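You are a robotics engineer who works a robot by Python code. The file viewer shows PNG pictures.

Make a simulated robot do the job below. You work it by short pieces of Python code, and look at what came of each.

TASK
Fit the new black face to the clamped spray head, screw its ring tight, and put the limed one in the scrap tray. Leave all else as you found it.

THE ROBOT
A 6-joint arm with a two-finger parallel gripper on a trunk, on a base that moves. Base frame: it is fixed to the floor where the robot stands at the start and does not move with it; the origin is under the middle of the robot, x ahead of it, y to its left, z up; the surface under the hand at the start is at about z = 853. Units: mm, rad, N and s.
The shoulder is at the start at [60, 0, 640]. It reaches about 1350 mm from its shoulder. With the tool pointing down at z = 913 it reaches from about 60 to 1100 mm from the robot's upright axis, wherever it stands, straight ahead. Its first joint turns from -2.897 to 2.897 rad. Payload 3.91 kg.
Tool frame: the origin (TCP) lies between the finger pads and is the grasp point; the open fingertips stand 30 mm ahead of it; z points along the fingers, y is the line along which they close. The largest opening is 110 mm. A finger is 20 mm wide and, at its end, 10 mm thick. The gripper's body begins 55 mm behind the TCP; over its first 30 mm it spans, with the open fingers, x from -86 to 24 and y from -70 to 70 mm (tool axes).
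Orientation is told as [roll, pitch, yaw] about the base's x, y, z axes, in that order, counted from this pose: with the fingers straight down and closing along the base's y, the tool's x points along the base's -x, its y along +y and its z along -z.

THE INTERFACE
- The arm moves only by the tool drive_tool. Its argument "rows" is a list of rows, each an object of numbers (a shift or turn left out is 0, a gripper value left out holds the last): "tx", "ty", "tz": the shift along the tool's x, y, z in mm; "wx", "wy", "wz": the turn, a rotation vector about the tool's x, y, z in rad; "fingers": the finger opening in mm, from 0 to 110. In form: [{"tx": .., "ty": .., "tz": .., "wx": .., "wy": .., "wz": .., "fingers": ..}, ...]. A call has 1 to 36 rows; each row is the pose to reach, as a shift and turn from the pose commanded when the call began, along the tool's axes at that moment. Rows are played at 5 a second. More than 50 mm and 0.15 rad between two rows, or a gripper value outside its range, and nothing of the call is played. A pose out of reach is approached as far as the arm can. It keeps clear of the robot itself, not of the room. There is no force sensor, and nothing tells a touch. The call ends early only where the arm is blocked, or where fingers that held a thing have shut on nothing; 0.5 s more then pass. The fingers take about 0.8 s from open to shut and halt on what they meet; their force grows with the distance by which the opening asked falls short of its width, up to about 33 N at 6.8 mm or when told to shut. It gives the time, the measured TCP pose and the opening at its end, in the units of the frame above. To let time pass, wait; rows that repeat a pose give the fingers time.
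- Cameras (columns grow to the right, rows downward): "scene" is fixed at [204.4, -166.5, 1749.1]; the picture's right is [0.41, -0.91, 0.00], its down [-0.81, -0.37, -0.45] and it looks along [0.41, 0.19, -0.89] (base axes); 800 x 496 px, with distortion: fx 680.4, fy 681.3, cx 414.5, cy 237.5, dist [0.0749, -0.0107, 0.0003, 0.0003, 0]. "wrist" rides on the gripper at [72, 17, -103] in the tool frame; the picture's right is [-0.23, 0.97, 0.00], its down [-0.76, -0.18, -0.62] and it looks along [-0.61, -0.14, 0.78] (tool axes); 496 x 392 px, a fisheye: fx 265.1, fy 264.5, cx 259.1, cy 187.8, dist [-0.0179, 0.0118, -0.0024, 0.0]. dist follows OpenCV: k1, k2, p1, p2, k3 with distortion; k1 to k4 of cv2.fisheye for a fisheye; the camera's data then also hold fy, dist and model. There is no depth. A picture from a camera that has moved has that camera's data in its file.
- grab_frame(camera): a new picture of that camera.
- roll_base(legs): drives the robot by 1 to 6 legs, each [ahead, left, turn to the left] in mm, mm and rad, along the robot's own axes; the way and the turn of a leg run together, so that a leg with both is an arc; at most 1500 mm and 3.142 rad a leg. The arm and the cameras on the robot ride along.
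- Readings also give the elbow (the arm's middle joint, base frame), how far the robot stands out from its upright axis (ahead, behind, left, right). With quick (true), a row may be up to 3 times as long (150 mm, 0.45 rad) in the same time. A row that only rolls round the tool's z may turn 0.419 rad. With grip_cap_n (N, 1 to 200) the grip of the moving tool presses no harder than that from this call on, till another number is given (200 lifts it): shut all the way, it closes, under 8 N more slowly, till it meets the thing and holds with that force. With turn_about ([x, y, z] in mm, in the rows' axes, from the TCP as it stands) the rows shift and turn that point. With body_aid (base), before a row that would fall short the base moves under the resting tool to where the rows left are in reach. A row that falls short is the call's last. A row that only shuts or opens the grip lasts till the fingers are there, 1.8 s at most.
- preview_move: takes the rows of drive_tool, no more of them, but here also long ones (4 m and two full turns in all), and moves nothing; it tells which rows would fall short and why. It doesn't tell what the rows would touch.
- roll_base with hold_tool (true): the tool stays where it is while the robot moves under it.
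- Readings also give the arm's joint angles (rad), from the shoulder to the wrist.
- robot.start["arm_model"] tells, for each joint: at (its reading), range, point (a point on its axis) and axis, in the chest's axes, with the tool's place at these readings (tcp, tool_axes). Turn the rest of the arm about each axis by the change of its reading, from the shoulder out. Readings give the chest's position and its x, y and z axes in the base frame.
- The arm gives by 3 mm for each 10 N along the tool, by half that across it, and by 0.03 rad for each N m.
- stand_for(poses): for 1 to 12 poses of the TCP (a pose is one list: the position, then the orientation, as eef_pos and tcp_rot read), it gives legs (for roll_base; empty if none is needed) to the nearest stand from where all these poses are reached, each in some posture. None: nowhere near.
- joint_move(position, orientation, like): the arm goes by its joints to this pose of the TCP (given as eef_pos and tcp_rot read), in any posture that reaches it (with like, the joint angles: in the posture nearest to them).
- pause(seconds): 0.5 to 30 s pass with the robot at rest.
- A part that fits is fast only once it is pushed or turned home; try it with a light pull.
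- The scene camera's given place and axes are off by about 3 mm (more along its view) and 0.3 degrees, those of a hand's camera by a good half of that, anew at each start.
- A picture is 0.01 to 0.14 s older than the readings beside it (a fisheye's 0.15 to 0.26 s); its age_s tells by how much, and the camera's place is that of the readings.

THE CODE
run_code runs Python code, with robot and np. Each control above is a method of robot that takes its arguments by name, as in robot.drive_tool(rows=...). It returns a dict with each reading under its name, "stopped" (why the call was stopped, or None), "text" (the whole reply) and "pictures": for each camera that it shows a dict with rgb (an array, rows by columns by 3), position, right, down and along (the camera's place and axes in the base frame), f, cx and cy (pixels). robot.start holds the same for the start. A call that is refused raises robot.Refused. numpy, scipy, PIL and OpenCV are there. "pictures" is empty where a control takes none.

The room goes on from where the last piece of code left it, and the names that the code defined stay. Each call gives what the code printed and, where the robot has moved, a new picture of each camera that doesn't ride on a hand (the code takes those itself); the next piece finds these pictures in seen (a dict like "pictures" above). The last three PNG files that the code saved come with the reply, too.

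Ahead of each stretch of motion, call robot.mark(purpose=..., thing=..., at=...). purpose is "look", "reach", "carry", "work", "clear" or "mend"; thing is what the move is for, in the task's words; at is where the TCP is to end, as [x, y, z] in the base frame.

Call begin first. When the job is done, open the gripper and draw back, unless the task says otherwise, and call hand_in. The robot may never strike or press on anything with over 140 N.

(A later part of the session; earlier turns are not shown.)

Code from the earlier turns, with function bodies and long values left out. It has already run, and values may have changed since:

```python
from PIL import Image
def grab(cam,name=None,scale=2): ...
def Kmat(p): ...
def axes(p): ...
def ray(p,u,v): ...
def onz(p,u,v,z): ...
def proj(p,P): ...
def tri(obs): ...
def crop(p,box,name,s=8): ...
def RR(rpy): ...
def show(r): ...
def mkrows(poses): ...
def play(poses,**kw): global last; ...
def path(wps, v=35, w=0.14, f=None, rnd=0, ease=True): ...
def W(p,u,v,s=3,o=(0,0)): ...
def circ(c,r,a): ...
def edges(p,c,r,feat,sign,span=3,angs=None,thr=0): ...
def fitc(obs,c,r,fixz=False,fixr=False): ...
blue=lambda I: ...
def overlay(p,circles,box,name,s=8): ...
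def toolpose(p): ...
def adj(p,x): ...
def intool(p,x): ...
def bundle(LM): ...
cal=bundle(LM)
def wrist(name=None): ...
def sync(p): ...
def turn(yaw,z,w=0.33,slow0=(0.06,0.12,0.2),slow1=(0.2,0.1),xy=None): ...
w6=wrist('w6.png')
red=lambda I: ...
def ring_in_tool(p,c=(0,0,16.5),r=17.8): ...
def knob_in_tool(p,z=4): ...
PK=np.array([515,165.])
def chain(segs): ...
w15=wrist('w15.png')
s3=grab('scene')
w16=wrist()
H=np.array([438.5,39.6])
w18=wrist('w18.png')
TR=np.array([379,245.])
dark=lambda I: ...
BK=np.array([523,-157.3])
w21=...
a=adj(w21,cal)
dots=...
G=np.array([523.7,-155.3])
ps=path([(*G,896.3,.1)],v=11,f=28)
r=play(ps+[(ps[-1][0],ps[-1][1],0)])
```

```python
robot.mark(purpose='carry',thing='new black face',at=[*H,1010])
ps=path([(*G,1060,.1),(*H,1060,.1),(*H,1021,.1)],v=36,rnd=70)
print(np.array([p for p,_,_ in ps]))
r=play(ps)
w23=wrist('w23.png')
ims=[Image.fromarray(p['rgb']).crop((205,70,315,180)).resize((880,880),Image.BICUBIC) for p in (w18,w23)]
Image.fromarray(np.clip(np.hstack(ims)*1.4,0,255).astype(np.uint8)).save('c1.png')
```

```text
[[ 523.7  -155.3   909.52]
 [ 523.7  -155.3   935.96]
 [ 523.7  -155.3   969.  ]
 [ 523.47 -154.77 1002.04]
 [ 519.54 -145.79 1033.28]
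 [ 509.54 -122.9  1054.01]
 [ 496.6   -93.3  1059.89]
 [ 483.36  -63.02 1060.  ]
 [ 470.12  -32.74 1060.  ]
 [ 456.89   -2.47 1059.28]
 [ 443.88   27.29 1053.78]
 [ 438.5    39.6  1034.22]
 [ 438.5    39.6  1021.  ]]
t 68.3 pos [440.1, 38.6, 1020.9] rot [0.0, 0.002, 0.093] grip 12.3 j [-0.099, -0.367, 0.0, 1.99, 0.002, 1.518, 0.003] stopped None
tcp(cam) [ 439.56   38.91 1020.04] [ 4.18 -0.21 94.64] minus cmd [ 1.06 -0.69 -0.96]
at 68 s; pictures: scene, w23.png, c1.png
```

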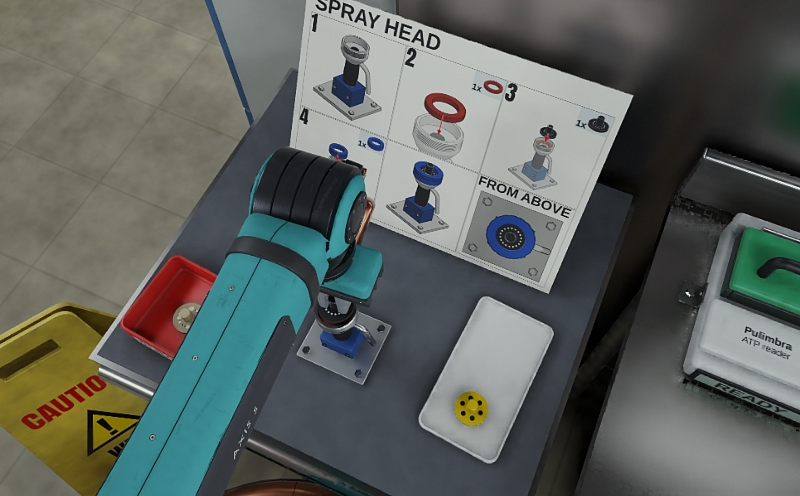

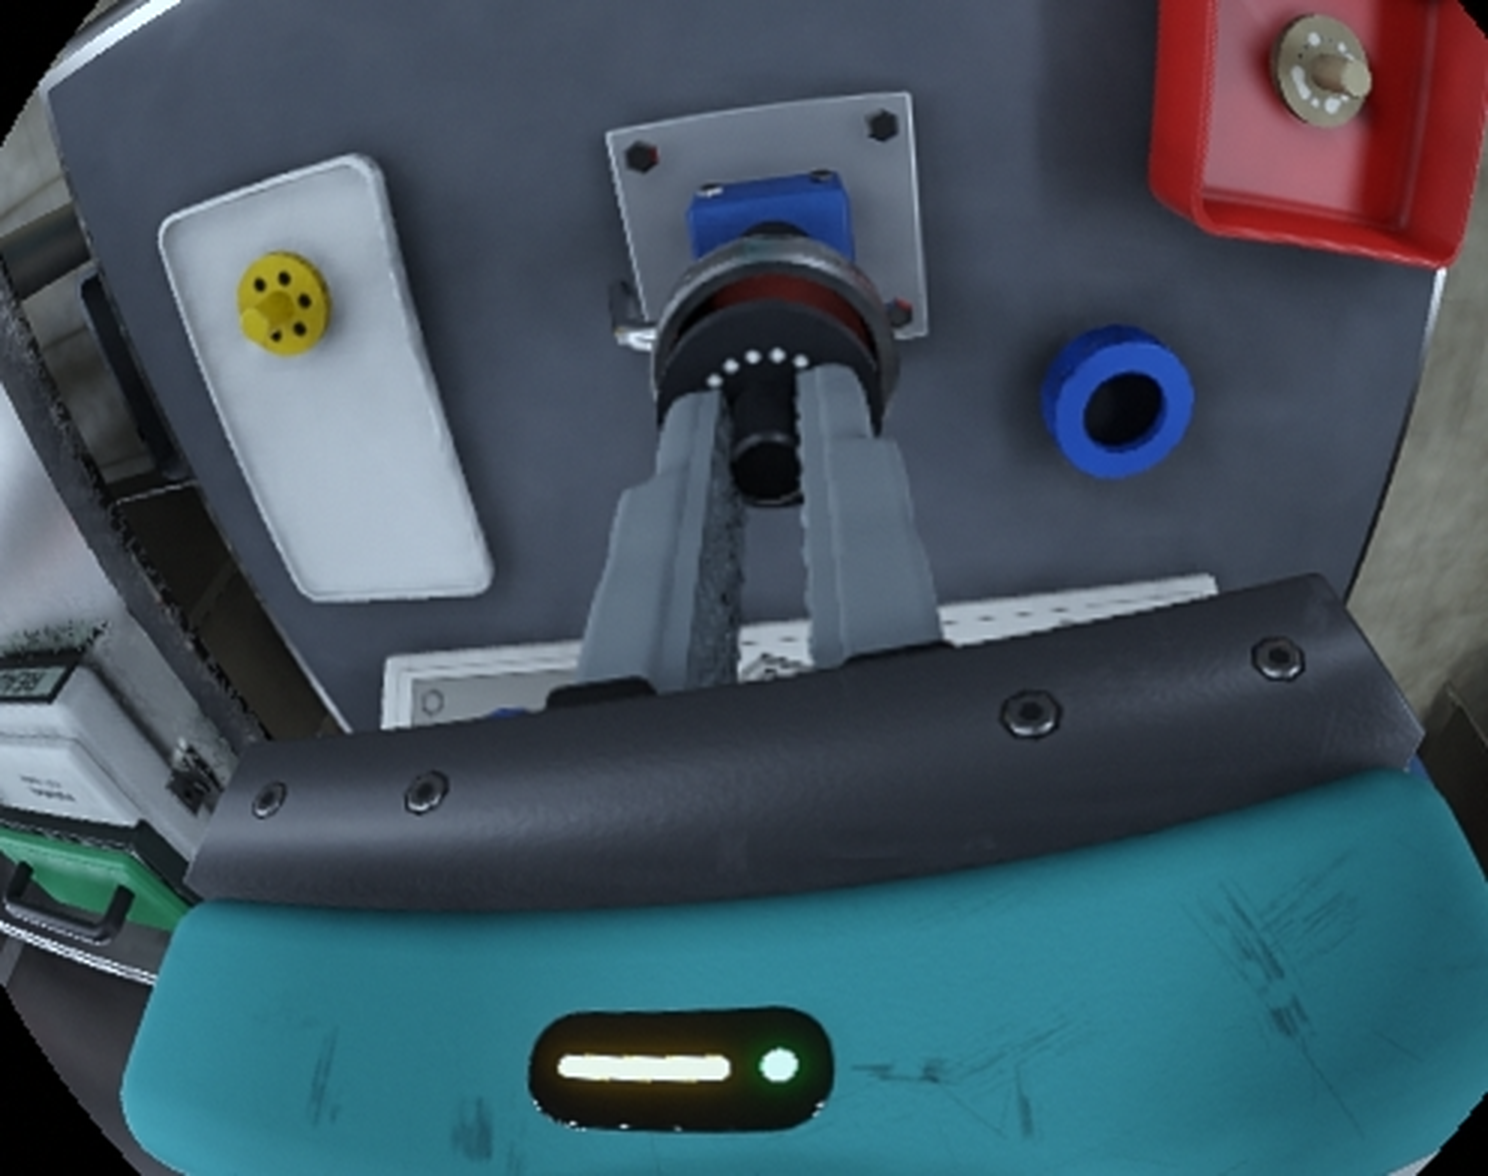

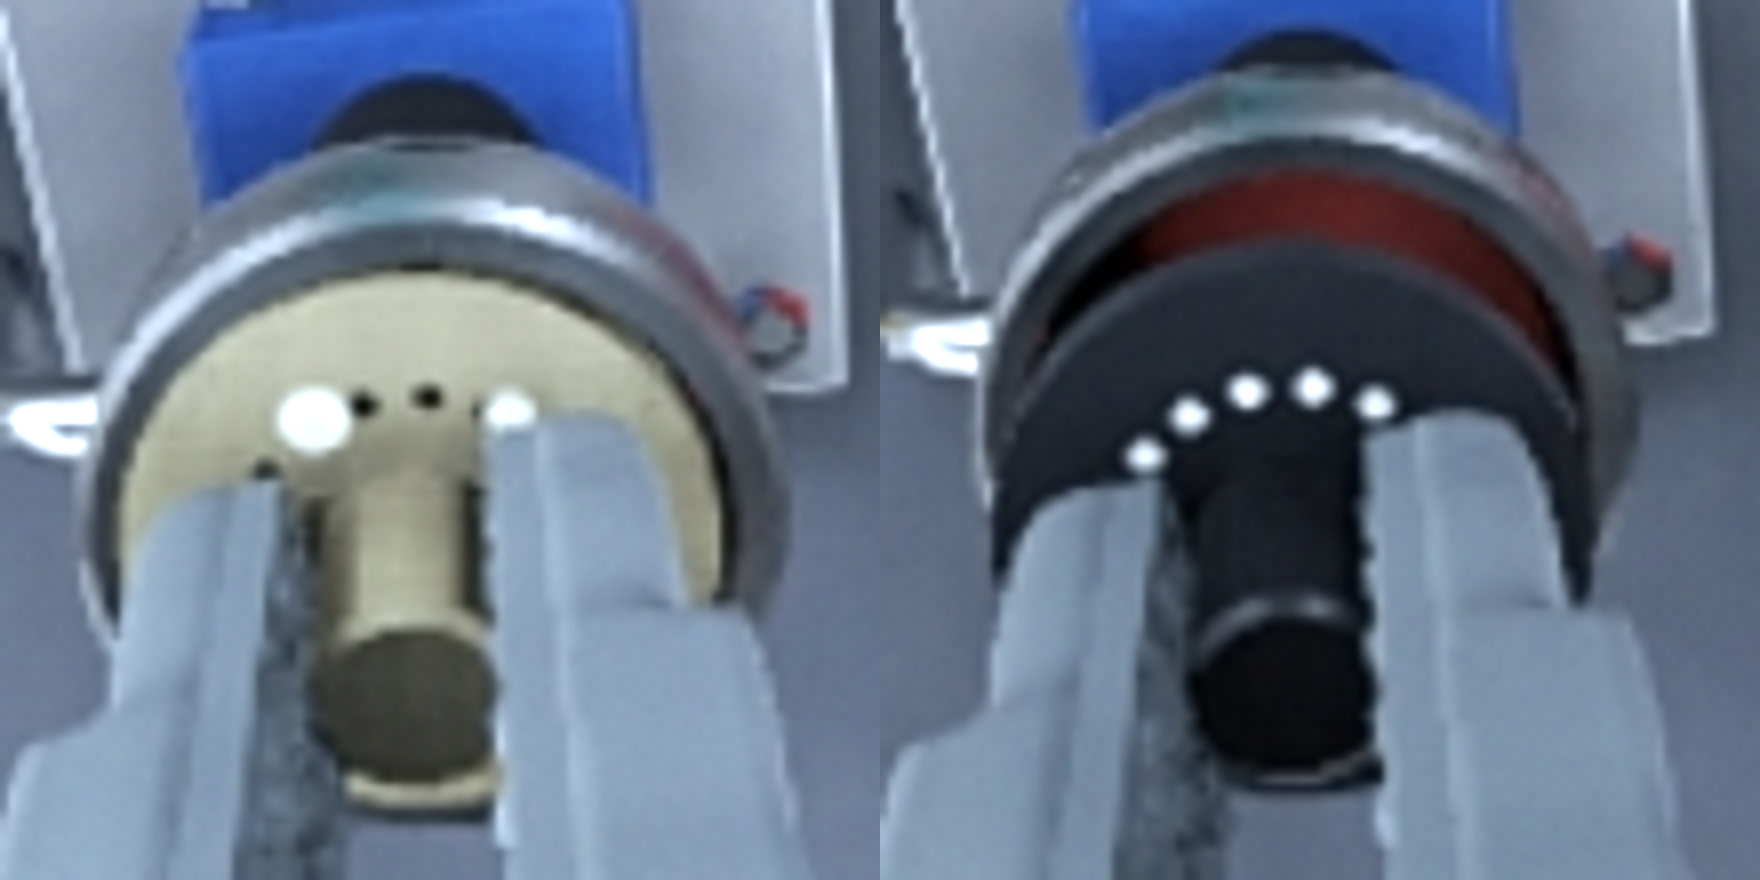

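```python
q18,q23=intool(w18,cal),intool(w23,cal)
def pts(L,ox=0): return (np.array(L,float)-[ox,0])/8+[205,70]-.5
print('old rim',fitc([(q18,pts([(118,520),(150,420),(230,330),(330,280),(430,266),(530,283),(630,335),(700,420),(733,520)]))],[0,0,33.4],22.3,fixz=True))
print('old outer',fitc([(q18,pts([(76,520),(85,590),(790,520),(770,600),(425,824)]))],[0,0,33.4],25,fixz=True))
print('old dots',[onz(q18,*p,33.4) for p in pts([(265,470),(363,404),(428,397)])])
print('old dots',fitc([(q18,pts([(265,470),(363,404),(428,397)]))],[0,0,33.4],12.65,fixz=True,fixr=True))
print('rim',fitc([(q23,pts([(1025,360),(1060,290),(1140,222),(1230,180),(1310,168),(1400,182),(1490,235),(1555,310),(1585,385)],880))],[0,0,45.3],22.3,fixz=True))
for z in (34,35,36):
  print('dots',fitc([(q23,pts([(1144,455),(1189,415),(1247,391),(1313,386),(1376,402)],880))],[0,0,z],12.65,fixz=True,fixr=True))
q=dict(q23);q['rgb']=np.clip(q['rgb']*1.6,0,255).astype(np.uint8)
x,_=fitc([(q23,pts([(1025,360),(1060,290),(1140,222),(1230,180),(1310,168),(1400,182),(1490,235),(1555,310),(1585,385)],880))],[0,0,45.3],22.3,fixz=True,fixr=True);print(x)
overlay(q,[([x[0],x[1],45.3],22.3),([x[0],x[1],45.3],25.5)],(205,70,315,180),'c1.png')
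```

```text
old rim (array([-0.44,  1.63, 33.55, 21.94]), np.float64(0.07112859636114877))
old outer (array([ 1.09,  2.38, 33.4 , 25.36]), np.float64(0.09305021619043075))
old dots [array([ 8.71, -7.71, 33.4 ]), array([12.03,  0.16, 33.4 ]), array([11.53,  4.6 , 33.4 ])]
old dots (array([-0.58,  0.89, 33.4 , 12.65]), np.float64(0.012965150581358387))
rim (array([ 2.96,  2.14, 45.3 , 21.57]), np.float64(0.09688130575123566))
dots (array([ 0.09,  0.87, 34.  , 12.65]), np.float64(0.05867926129488943))
dots (array([-0.32,  0.74, 35.  , 12.65]), np.float64(0.07055840472136943))
dots (array([-0.73,  0.6 , 36.  , 12.65]), np.float64(0.08246559117298347))
[ 2.03  1.92 45.3  22.3 ]
at 68 s; pictures: c1.png
```

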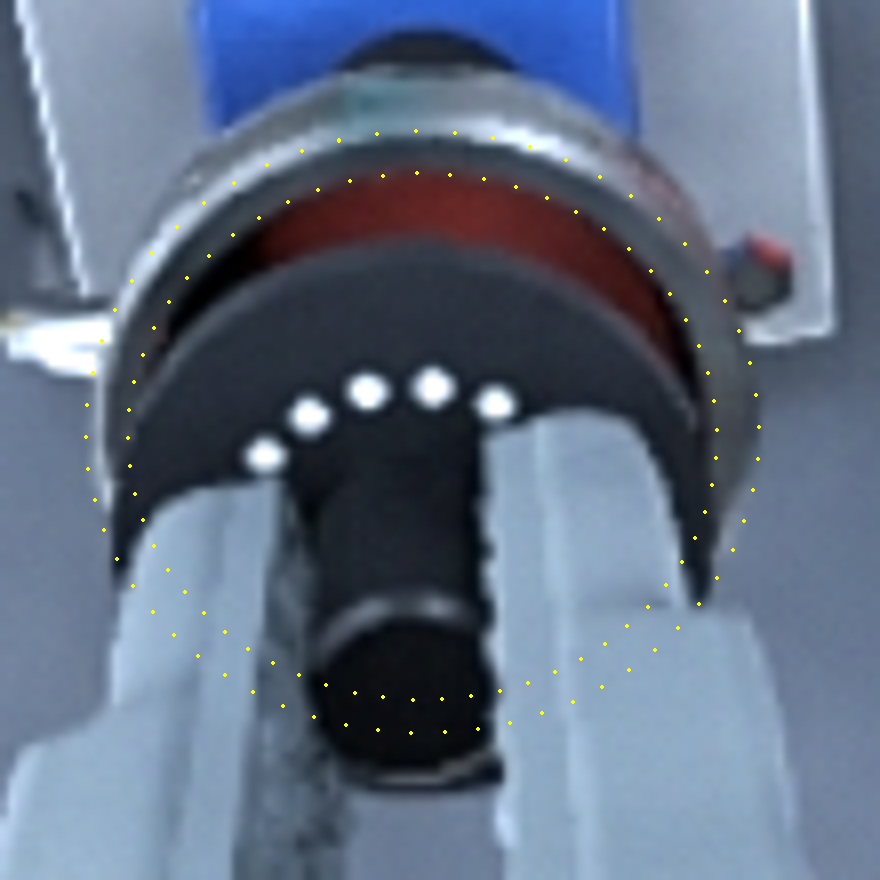

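```python
robot.mark(purpose='carry',thing='new black face',at=[437.5,39.7,1010])
P=H+[-2.0,1.0]
r=play([([*P,1018.5],[0,0,.1],None),([*P,1016.5],[0,0,.1],None)])
w24=wrist()
ims=[Image.fromarray(p['rgb']).crop((205,70,315,180)).resize((880,880),Image.BICUBIC) for p in (w18,w24)]
Image.fromarray(np.clip(np.hstack(ims)*1.6,0,255).astype(np.uint8)).save('c1.png')
q=intool(w24,cal);q['rgb']=np.clip(q['rgb']*1.6,0,255).astype(np.uint8)
overlay(q,[([-.2,.8,41],21.94),([-.2,.8,41],25.2)],(205,70,315,180),'c2.png')
q=intool(w18,cal);q['rgb']=np.clip(q['rgb']*1.6,0,255).astype(np.uint8)
overlay(q,[([-.44,1.63,33.4],21.94),([-.44,1.63,33.4],25.2)],(205,70,315,180),'c3.png')
```

```text
t 69.1 pos [437.6, 39.0, 1015.9] rot [0.0, 0.0, 0.093] grip 12.3 j [-0.105, -0.368, 0.0, 2.002, 0.002, 1.508, 0.007] stopped None
tcp(cam) [ 438.38   40.69 1016.23] [ 2.15 -0.87 97.16] minus cmd [ 1.88  0.09 -0.27]
at 69 s; pictures: scene, c1.png, c2.png, c3.png
```

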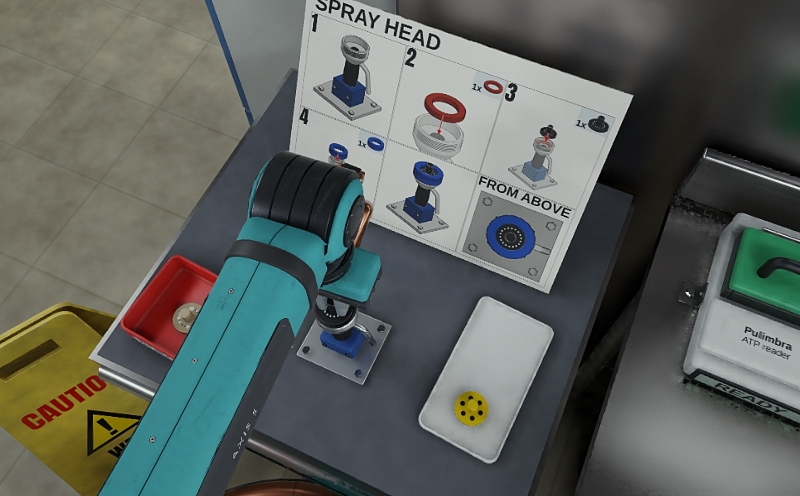

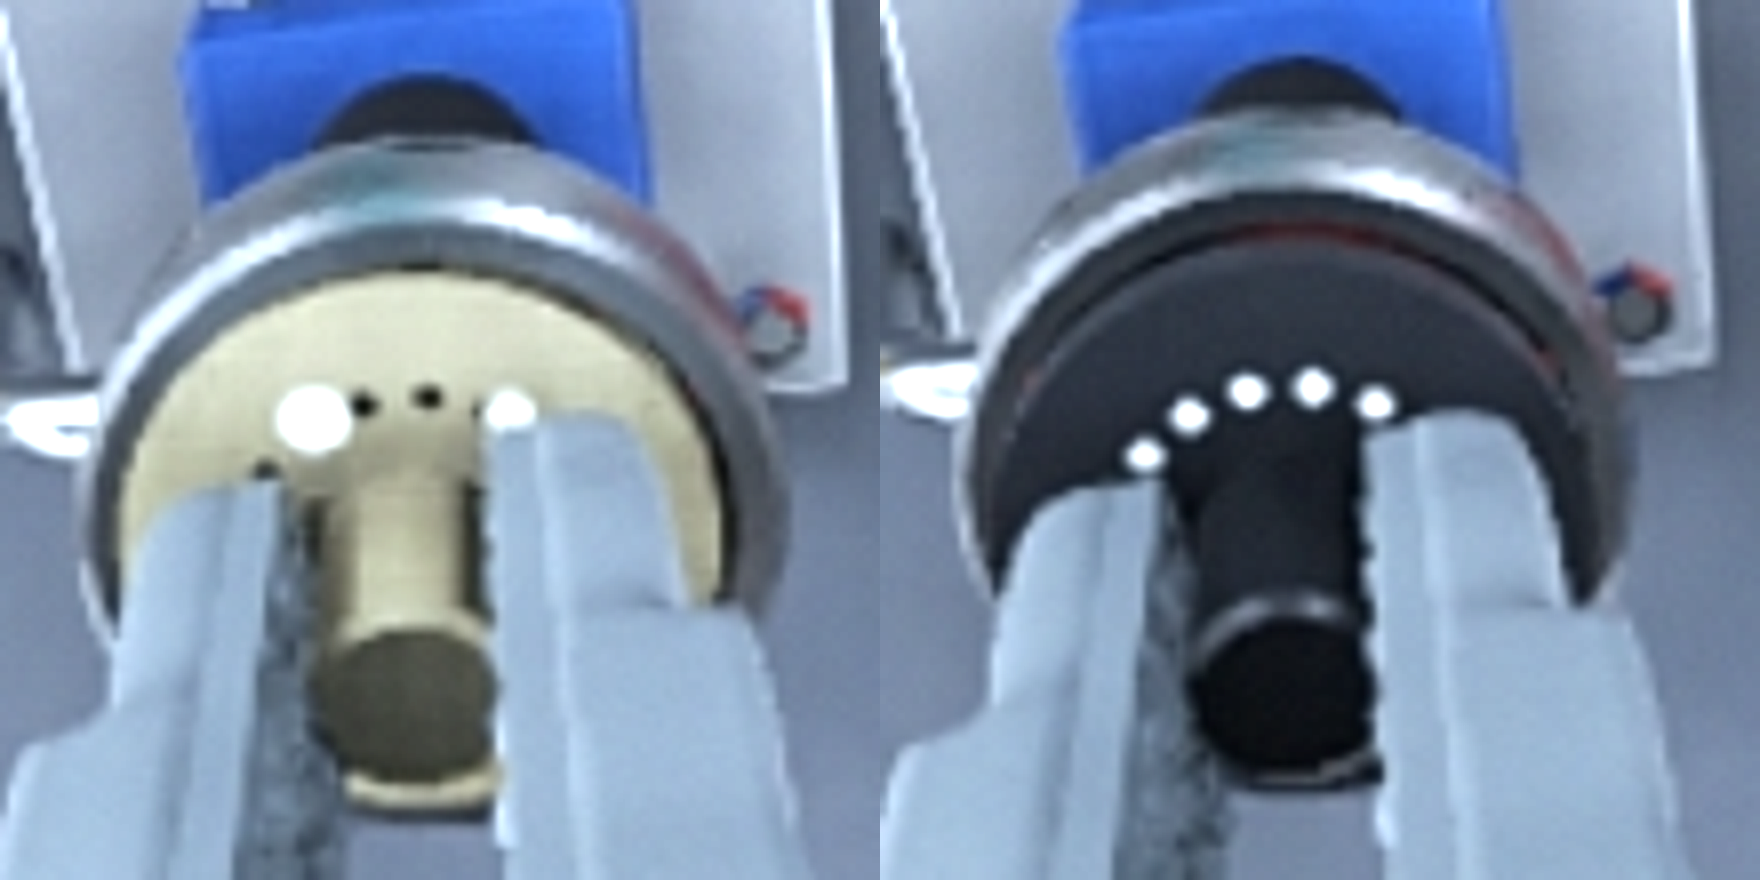

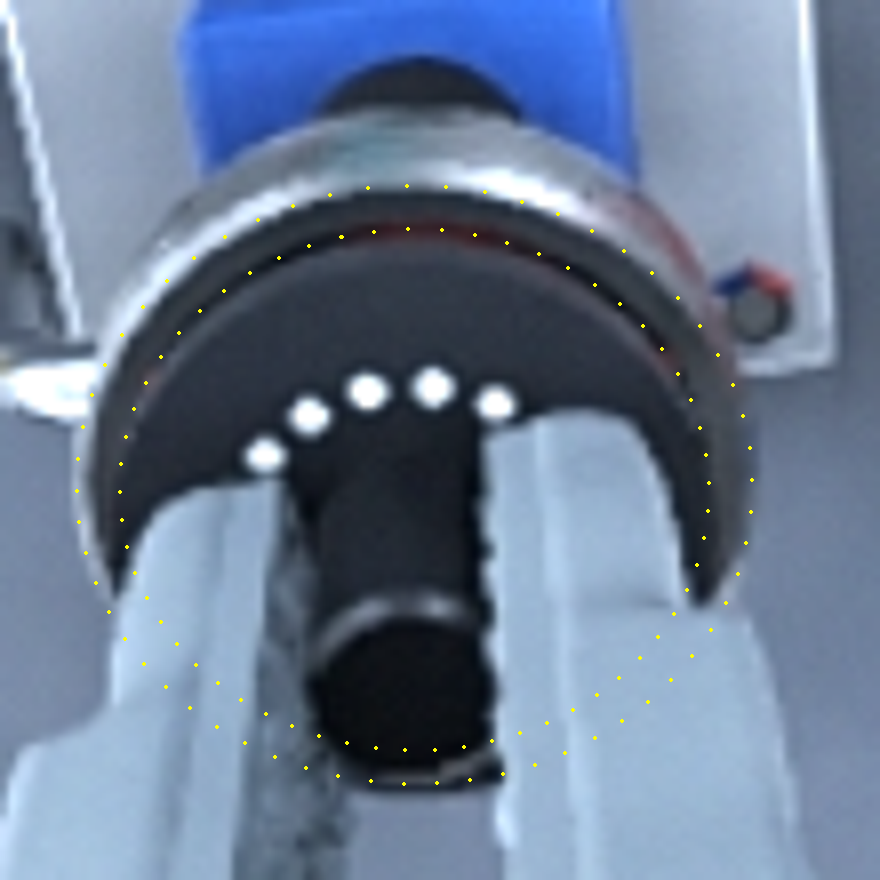

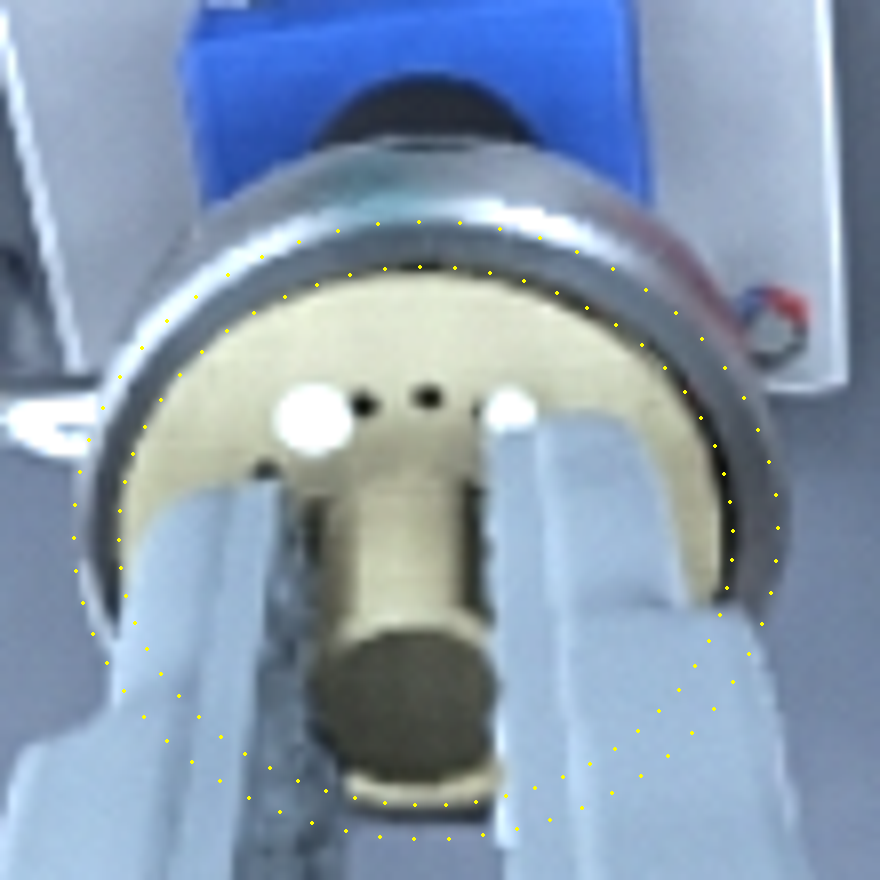

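```python
robot.mark(purpose='carry',thing='new black face',at=[437.8,39.7,1009])
P=P+[.2,0]
r=play([([*P,z],[0,0,.1],None) for z in (1013.5,1011,1008.5)])
w25=wrist()
ims=[Image.fromarray(p['rgb']).crop((205,70,315,180)).resize((880,880),Image.BICUBIC) for p in (w18,w25)]
Image.fromarray(np.clip(np.hstack(ims)*1.6,0,255).astype(np.uint8)).save('c1.png')
```

```text
t 70.0 pos [437.1, 40.0, 1009.5] rot [0.0, -0.003, 0.097] grip 12.3 j [-0.106, -0.372, 0.0, 2.016, 0.0, 1.492, 0.009] stopped None
tcp(cam) [ 439.38   40.38 1008.72] [ 1.37 -4.72 97.54] minus cmd [ 2.68 -0.22  0.22]
at 70 s; pictures: scene, c1.png
```

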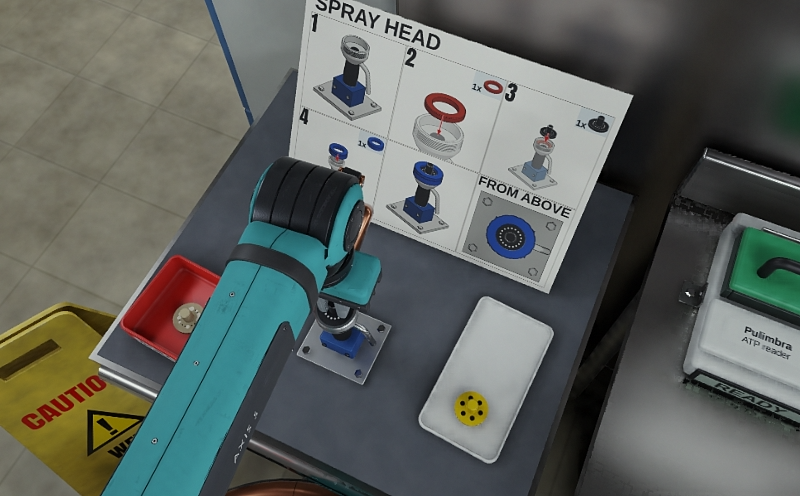

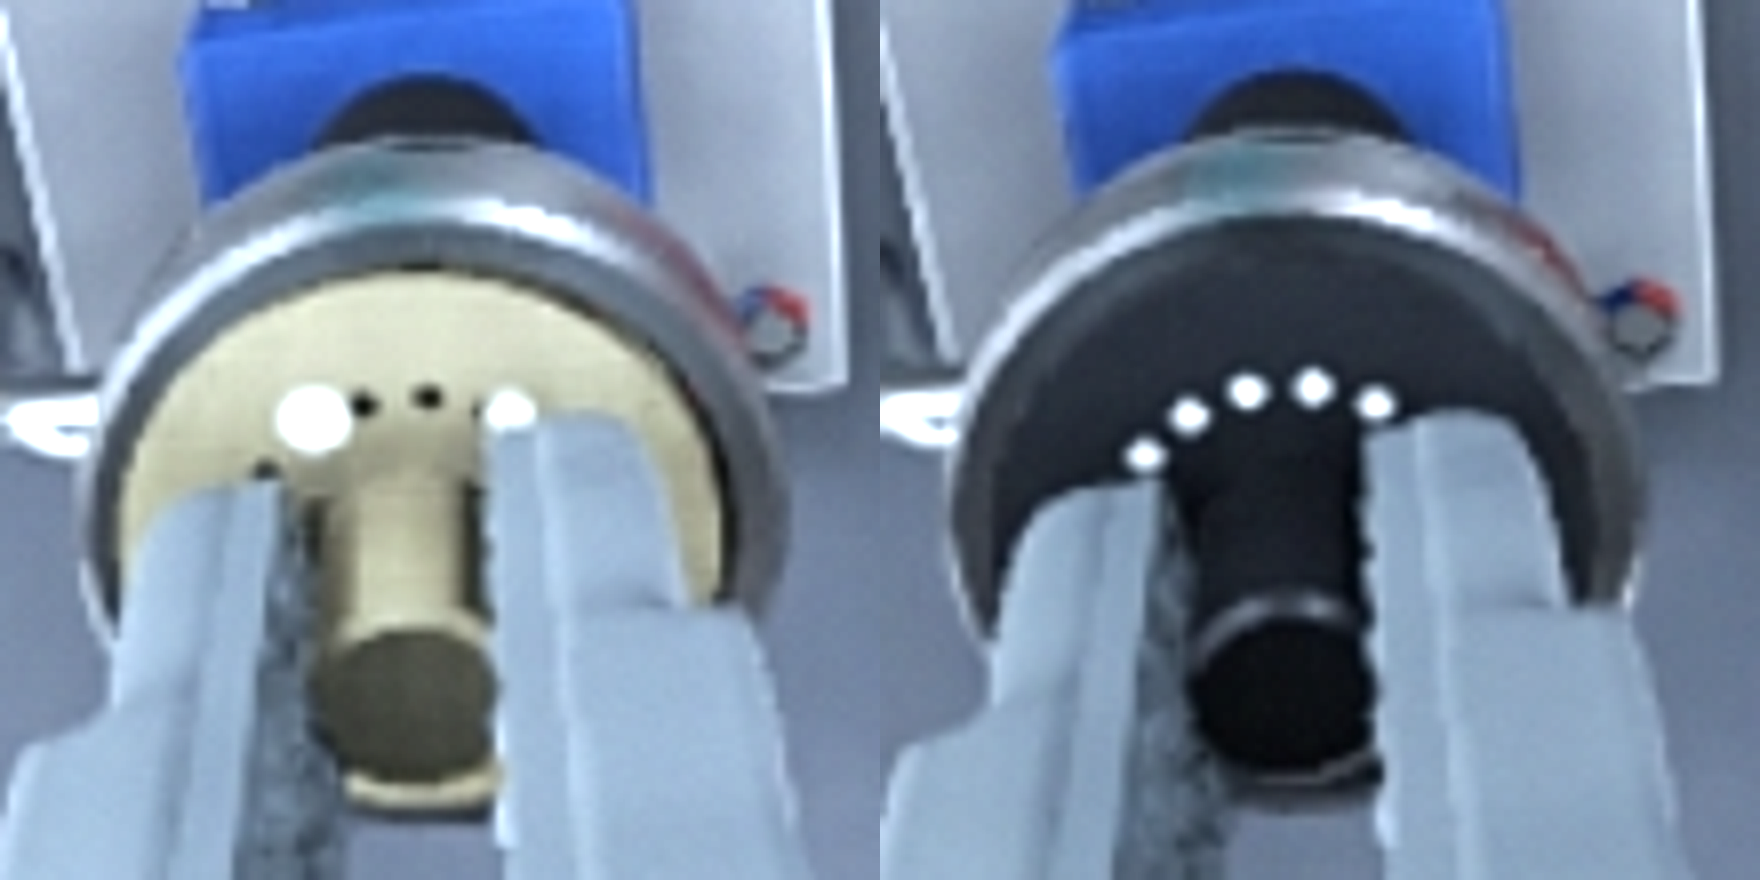

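```python
robot.mark(purpose='clear',thing='new black face',at=[*P,1050])
r=play([([*P,1009.5],[0,0,.1],40)])
w26=wrist()
if r['grip_width']>35:
    robot.mark(purpose='reach',thing='ring of the spray head',at=[*PK,884.5])
    ps=path([(*P,1055,.1),(*PK,1045,1.5),(*PK,960,1.9),(*PK,910,1.9)],v=33,w=.145,rnd=22,f=78)
    print(np.array([np.r_[p,e[2]] for p,e,_ in ps]))
    r=play(ps)
    w27=wrist('w27.png');s6=grab('scene')
    ims=[Image.fromarray(p['rgb']).crop((305,280,370,345)).resize((780,780),Image.BICUBIC) for p in (s3,s6)]
    Image.fromarray(np.clip(np.hstack(ims)*1.6,0,255).astype(np.uint8)).save('c1.png')
    q=dict(w26);q['rgb']=np.clip(q['rgb']*1.8,0,255).astype(np.uint8);crop(q,(205,70,315,180),'c2.png')
```

```text
t 70.6 pos [437.1, 39.7, 1008.5] rot [0.0, -0.003, 0.097] grip 39.6 j [-0.108, -0.372, 0.0, 2.016, 0.0, 1.494, 0.01] stopped None
tcp(cam) [ 437.48   40.44 1008.55] [ 0.8  -3.62 97.87] minus cmd [ 0.78 -0.16 -0.95]
[[ 436.7    40.6  1022.19    0.1 ]
 [ 438.55   43.53 1046.67    0.13]
 [ 446.35   55.92 1053.58    0.27]
 [ 454.14   68.32 1052.77    0.41]
 [ 461.94   80.71 1051.78    0.55]
 [ 469.74   93.1  1050.78    0.69]
 [ 477.54  105.49 1049.78    0.83]
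 [ 485.34  117.88 1048.79    0.97]
 [ 493.14  130.27 1047.79    1.11]
 [ 500.94  142.66 1046.8     1.25]
 [ 508.37  154.47 1044.45    1.39]
 [ 513.81  163.11 1034.79    1.53]
 [ 515.    165.   1009.52    1.67]
 [ 515.    165.    979.78    1.81]
 [ 515.    165.    948.08    1.89]
 [ 515.    165.    922.69    1.9 ]
 [ 515.    165.    910.      1.9 ]]
t 74.6 pos [514.6, 163.8, 910.6] rot [0.002, 0.001, 1.897] grip 77.6 j [-0.347, -0.173, 0.0, 2.039, -0.002, 1.274, -1.55] stopped None
tcp(cam) [515.2  165.59 911.13] [   2.18   -2.27 1897.61] minus cmd [0.2  0.59 1.13]
at 75 s; pictures: scene, w27.png, c1.png, c2.png
```

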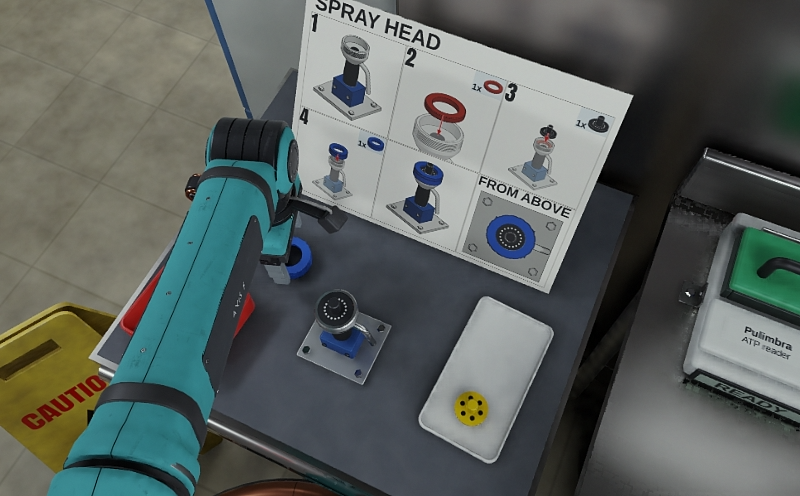

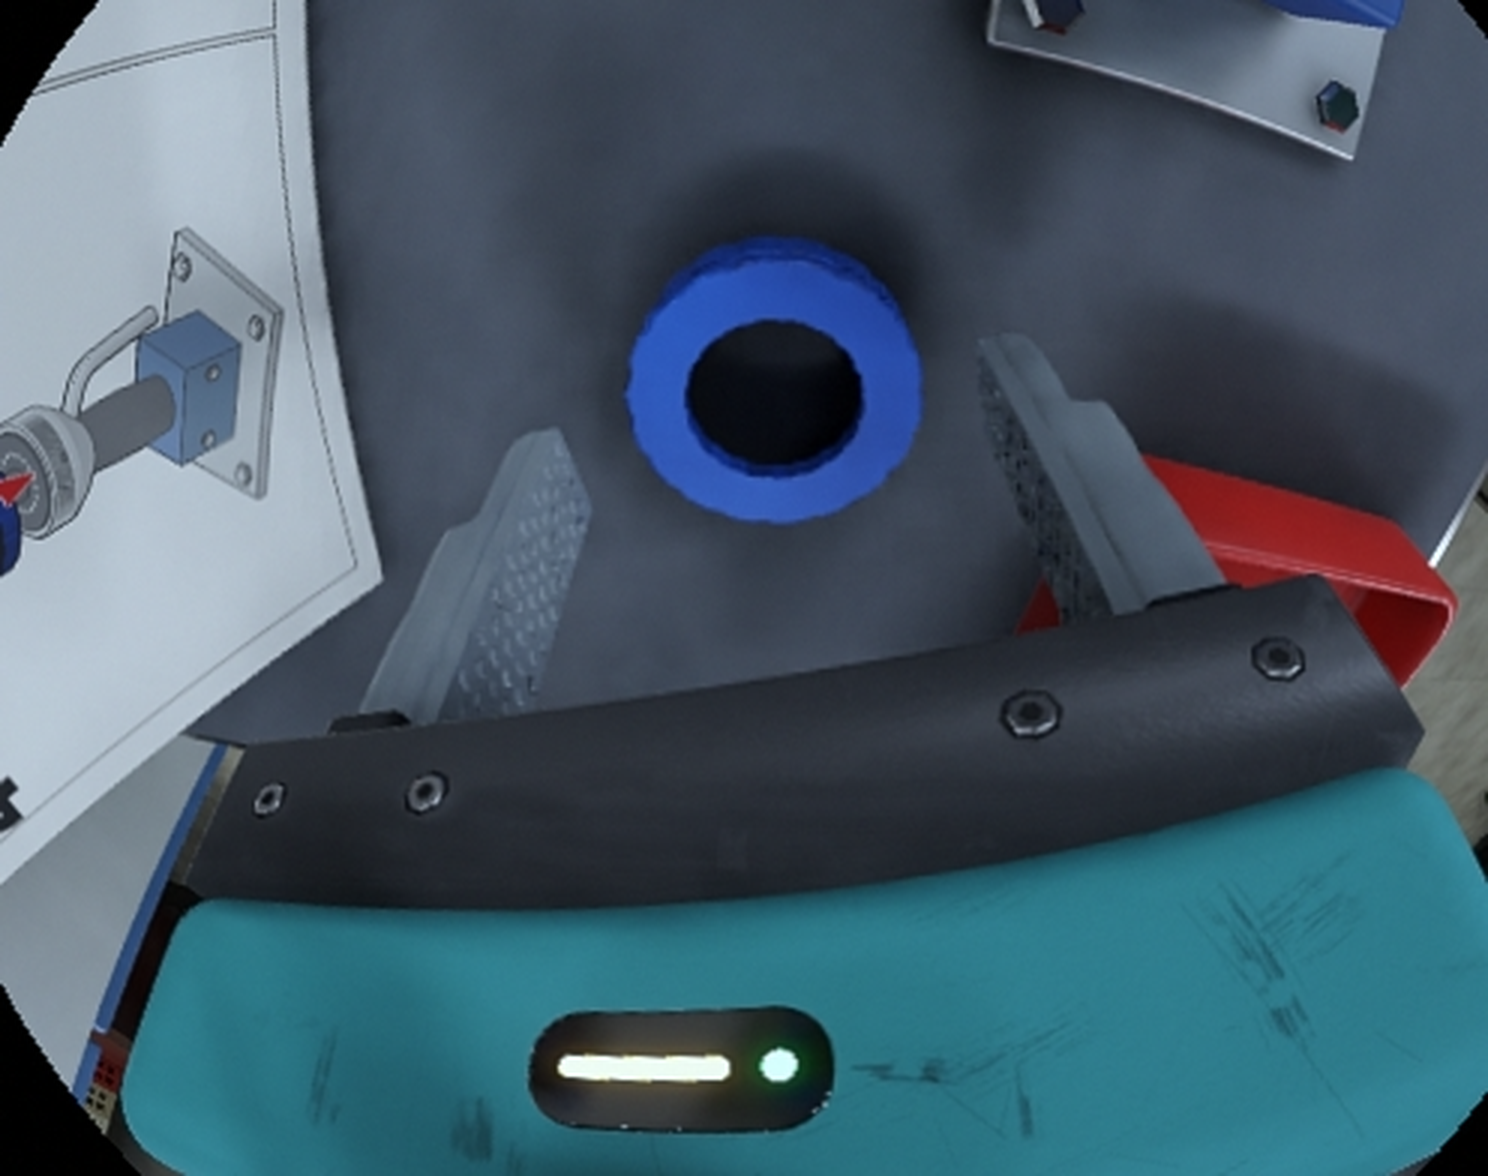

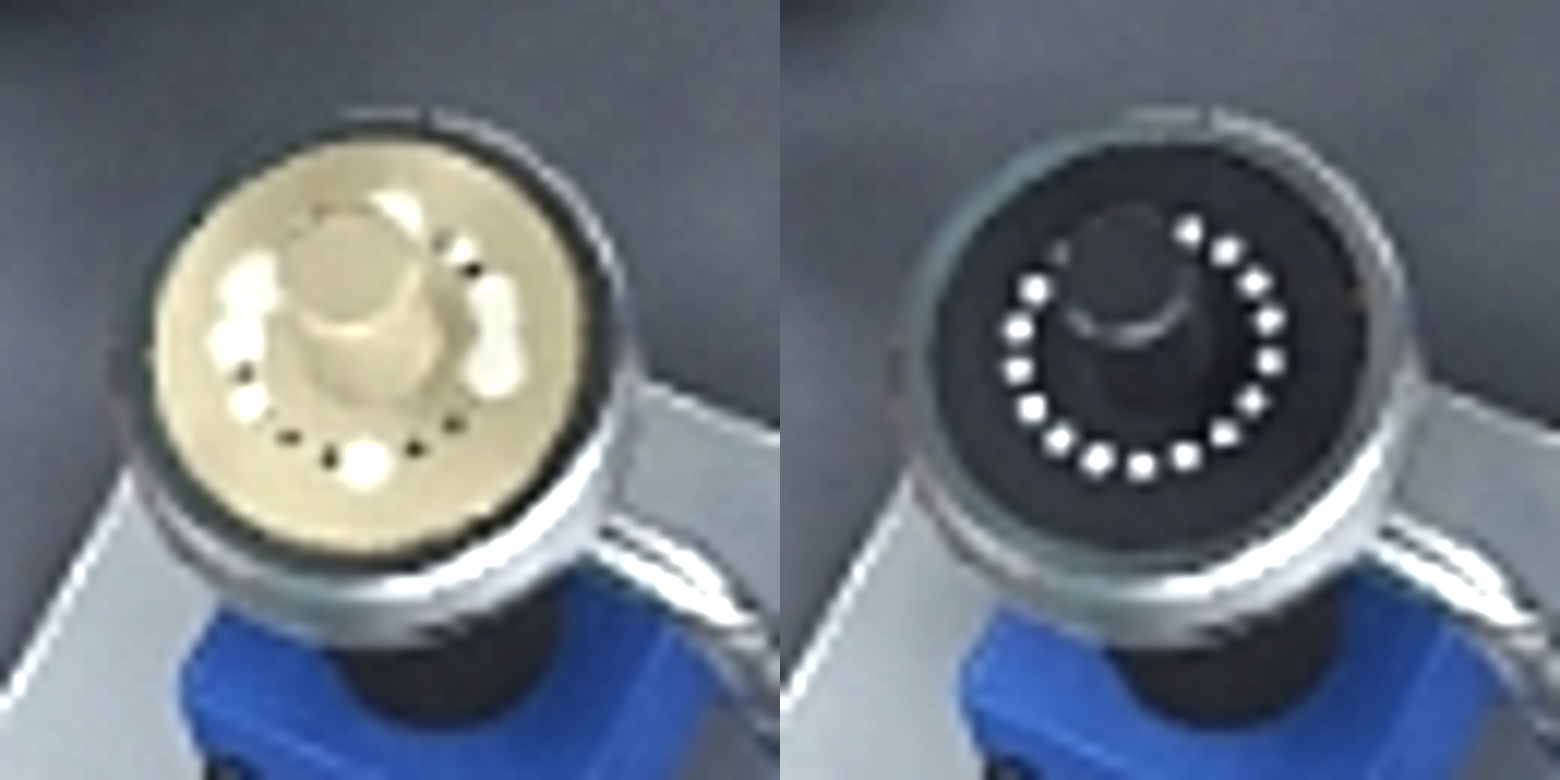

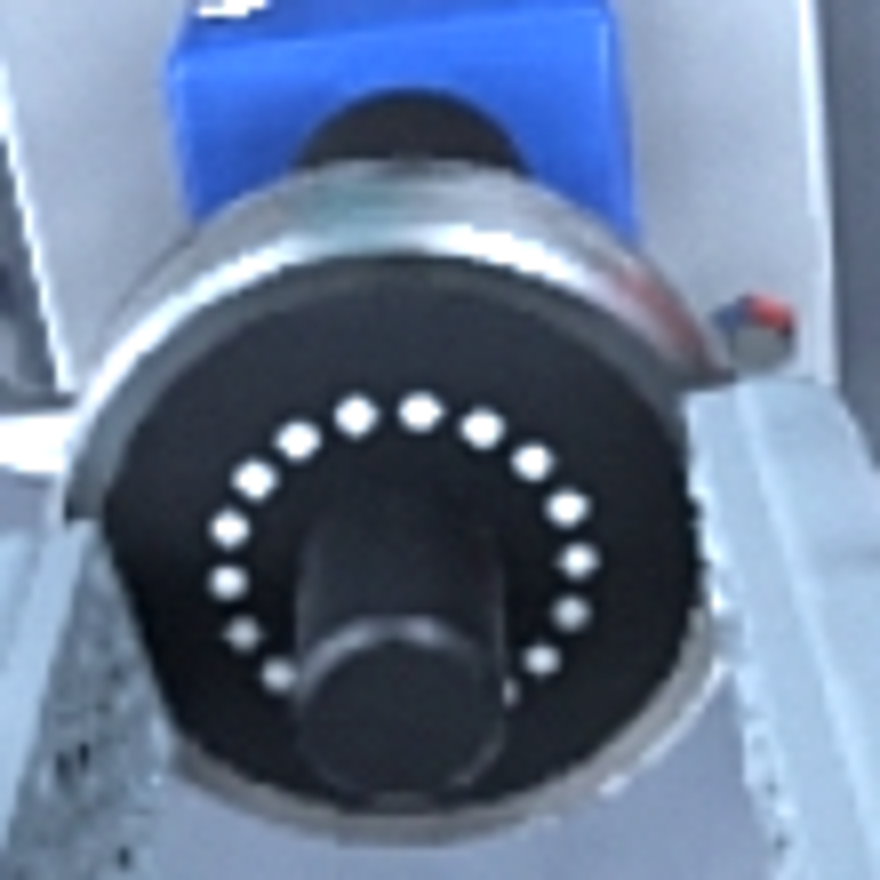

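```python
def ring_in_tool(p,c=(0,0,16.5),r=18):
    q=intool(p,cal);c=np.array(c,float)
    for sp in (3,1.5):
        x,e=fitc([(q,edges(q,c,r,lambda I:np.clip(I[...,2]-.5*I[...,0],0,255)**2,1,span=sp))],c,r,fixz=True);c[:2]=x[:2]
    return np.r_[x,e]
print(ring_in_tool(w15),ring_in_tool(w16));x=ring_in_tool(w27,(0,0,42.4));print(x)
d=RR([0,0,1.9])@np.array([x[0]+1.2,x[1]-.85,0]);print(d)
G=PK+np.clip(d[:2],-2,2)
robot.mark(purpose='reach',thing='ring of the spray head',at=[*G,884.5])
ps=path([(*G,884.5,1.9)],v=11,f=72)
r=play(ps+[(ps[-1][0],ps[-1][1],0)])
w28=wrist('w28.png');print(ring_in_tool(w28))
```

```text
[-1.33  0.78 16.5  18.21  0.12] [-1.9   0.62 16.49 18.42  0.08]
[-1.78  1.3  42.44 18.21  0.09]
[-0.61  0.4   0.  ]
t 76.9 pos [514.4, 165.0, 885.1] rot [0.004, 0.001, 1.897] grip 58.4 j [-0.349, -0.159, 0.0, 2.073, -0.002, 1.229, -1.548] stopped None
tcp(cam) [516.76 164.99 885.31] [   4.58    0.16 1896.06] minus cmd [ 2.37 -0.41  0.81]
[-2.09  0.87 16.5  18.27  0.1 ]
at 77 s; pictures: scene, w28.png
```

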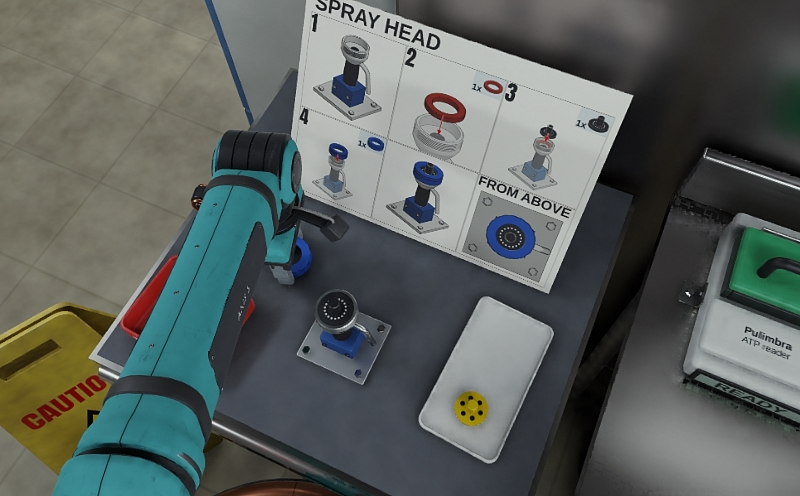

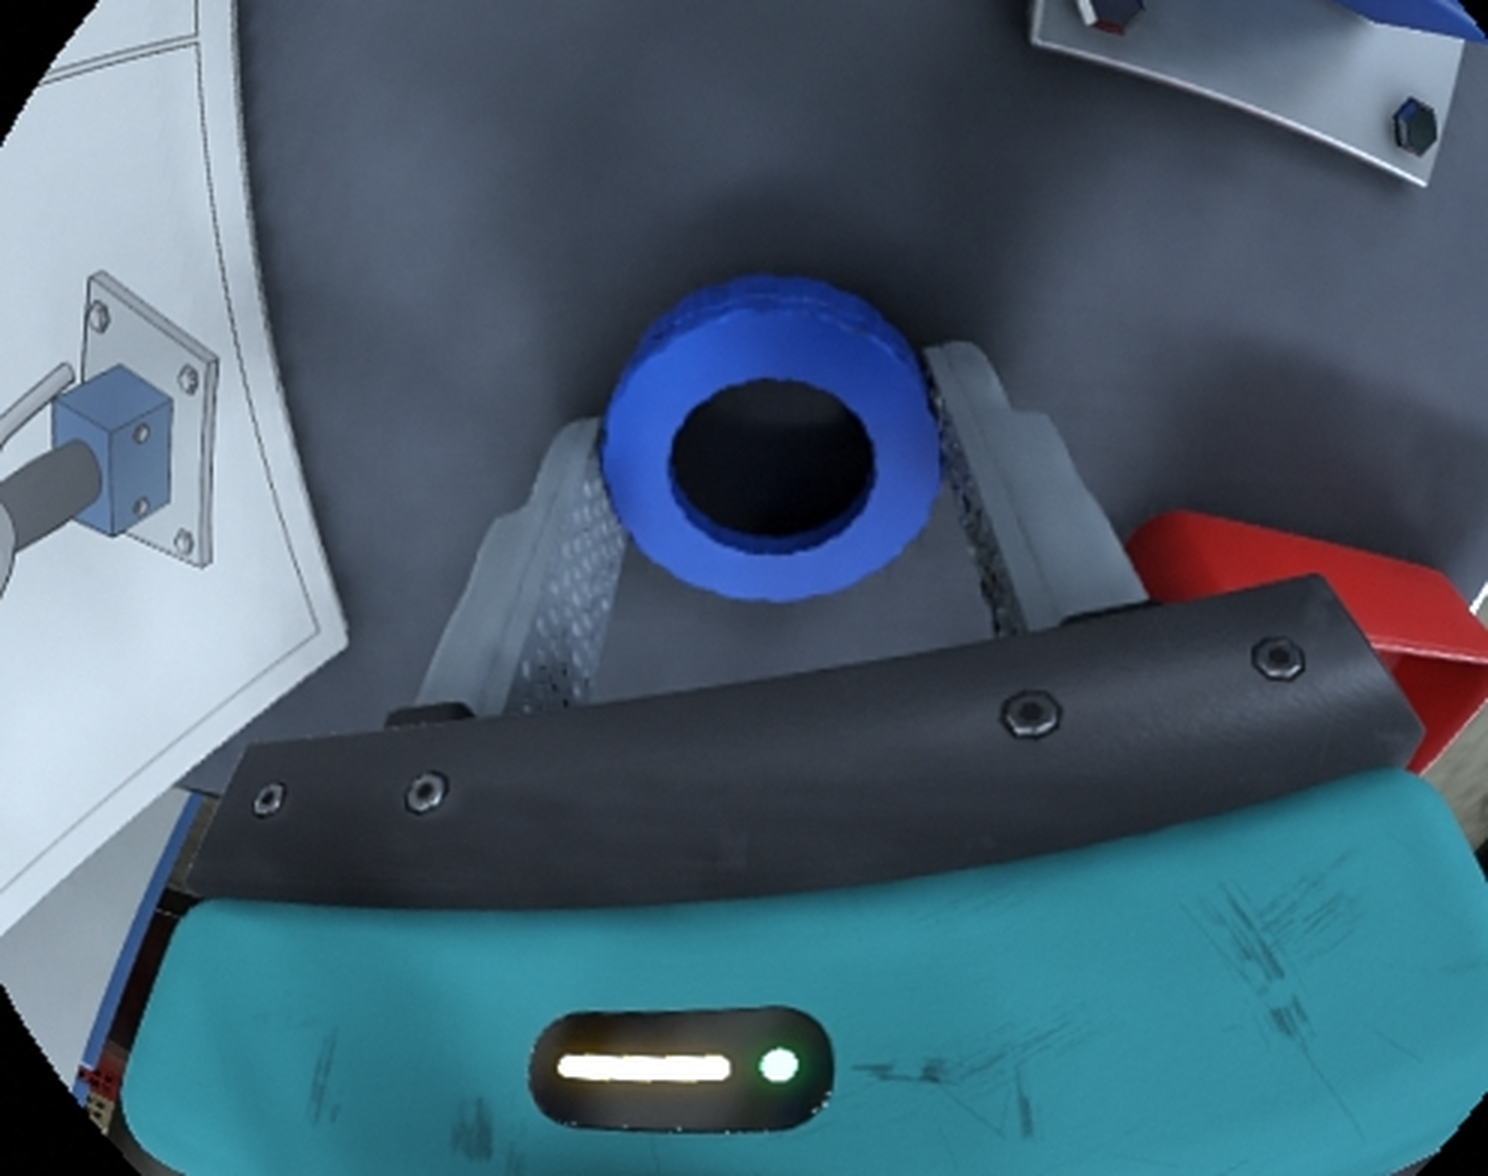

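```python
robot.mark(purpose='carry',thing='ring of the spray head',at=[*H,1001])
P=np.array([438.0,40.8])
ps=chain([([(*G,930,1.95),(*G,1052,2.4),(*P,1052,3.05),(*P,1030,3.05)],dict(v=33,w=.145,rnd=40)),([(*P,1012,3.05)],dict(v=9,ease=False))])
print(np.array([np.r_[p,e[2]] for p,e,_ in ps]))
r=play(ps)
w29=wrist('w29.png');print(ring_in_tool(w29))
ims=[Image.fromarray(p['rgb']).crop((180,15,330,210)).resize((900,1170),Image.BICUBIC) for p in (w6,w29)]
Image.fromarray(np.clip(np.hstack(ims)*1.8,0,255).astype(np.uint8)).save('c1.png')
```

```text
[[ 514.39  165.4   896.99    1.91]
 [ 514.39  165.4   921.97    1.95]
 [ 514.39  165.4   953.19    2.04]
 [ 514.39  165.4   984.41    2.15]
 [ 514.3   165.26 1015.63    2.27]
 [ 509.5   157.42 1041.2     2.4 ]
 [ 497.82  138.38 1051.46    2.54]
 [ 481.93  112.46 1052.      2.68]
 [ 465.81   86.17 1052.      2.81]
 [ 449.69   59.87 1051.28    2.95]
 [ 438.13   41.02 1042.47    3.05]
 [ 438.     40.8  1030.      3.05]
 [ 438.     40.8  1021.      3.05]
 [ 438.     40.8  1012.      3.05]]
t 80.2 pos [438.1, 40.2, 1011.1] rot [-0.005, -0.001, 3.053] grip 58.4 j [-0.103, -0.37, 0.0, 2.011, 0.005, 1.499, -2.95] stopped None
tcp(cam) [ 439.12   41.51 1011.09] [  -4.59   -1.47 3051.2 ] minus cmd [ 1.12  0.71 -0.91]
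[-2.04  0.93 41.02 18.22  0.12]
at 80 s; pictures: scene, w29.png, c1.png
```

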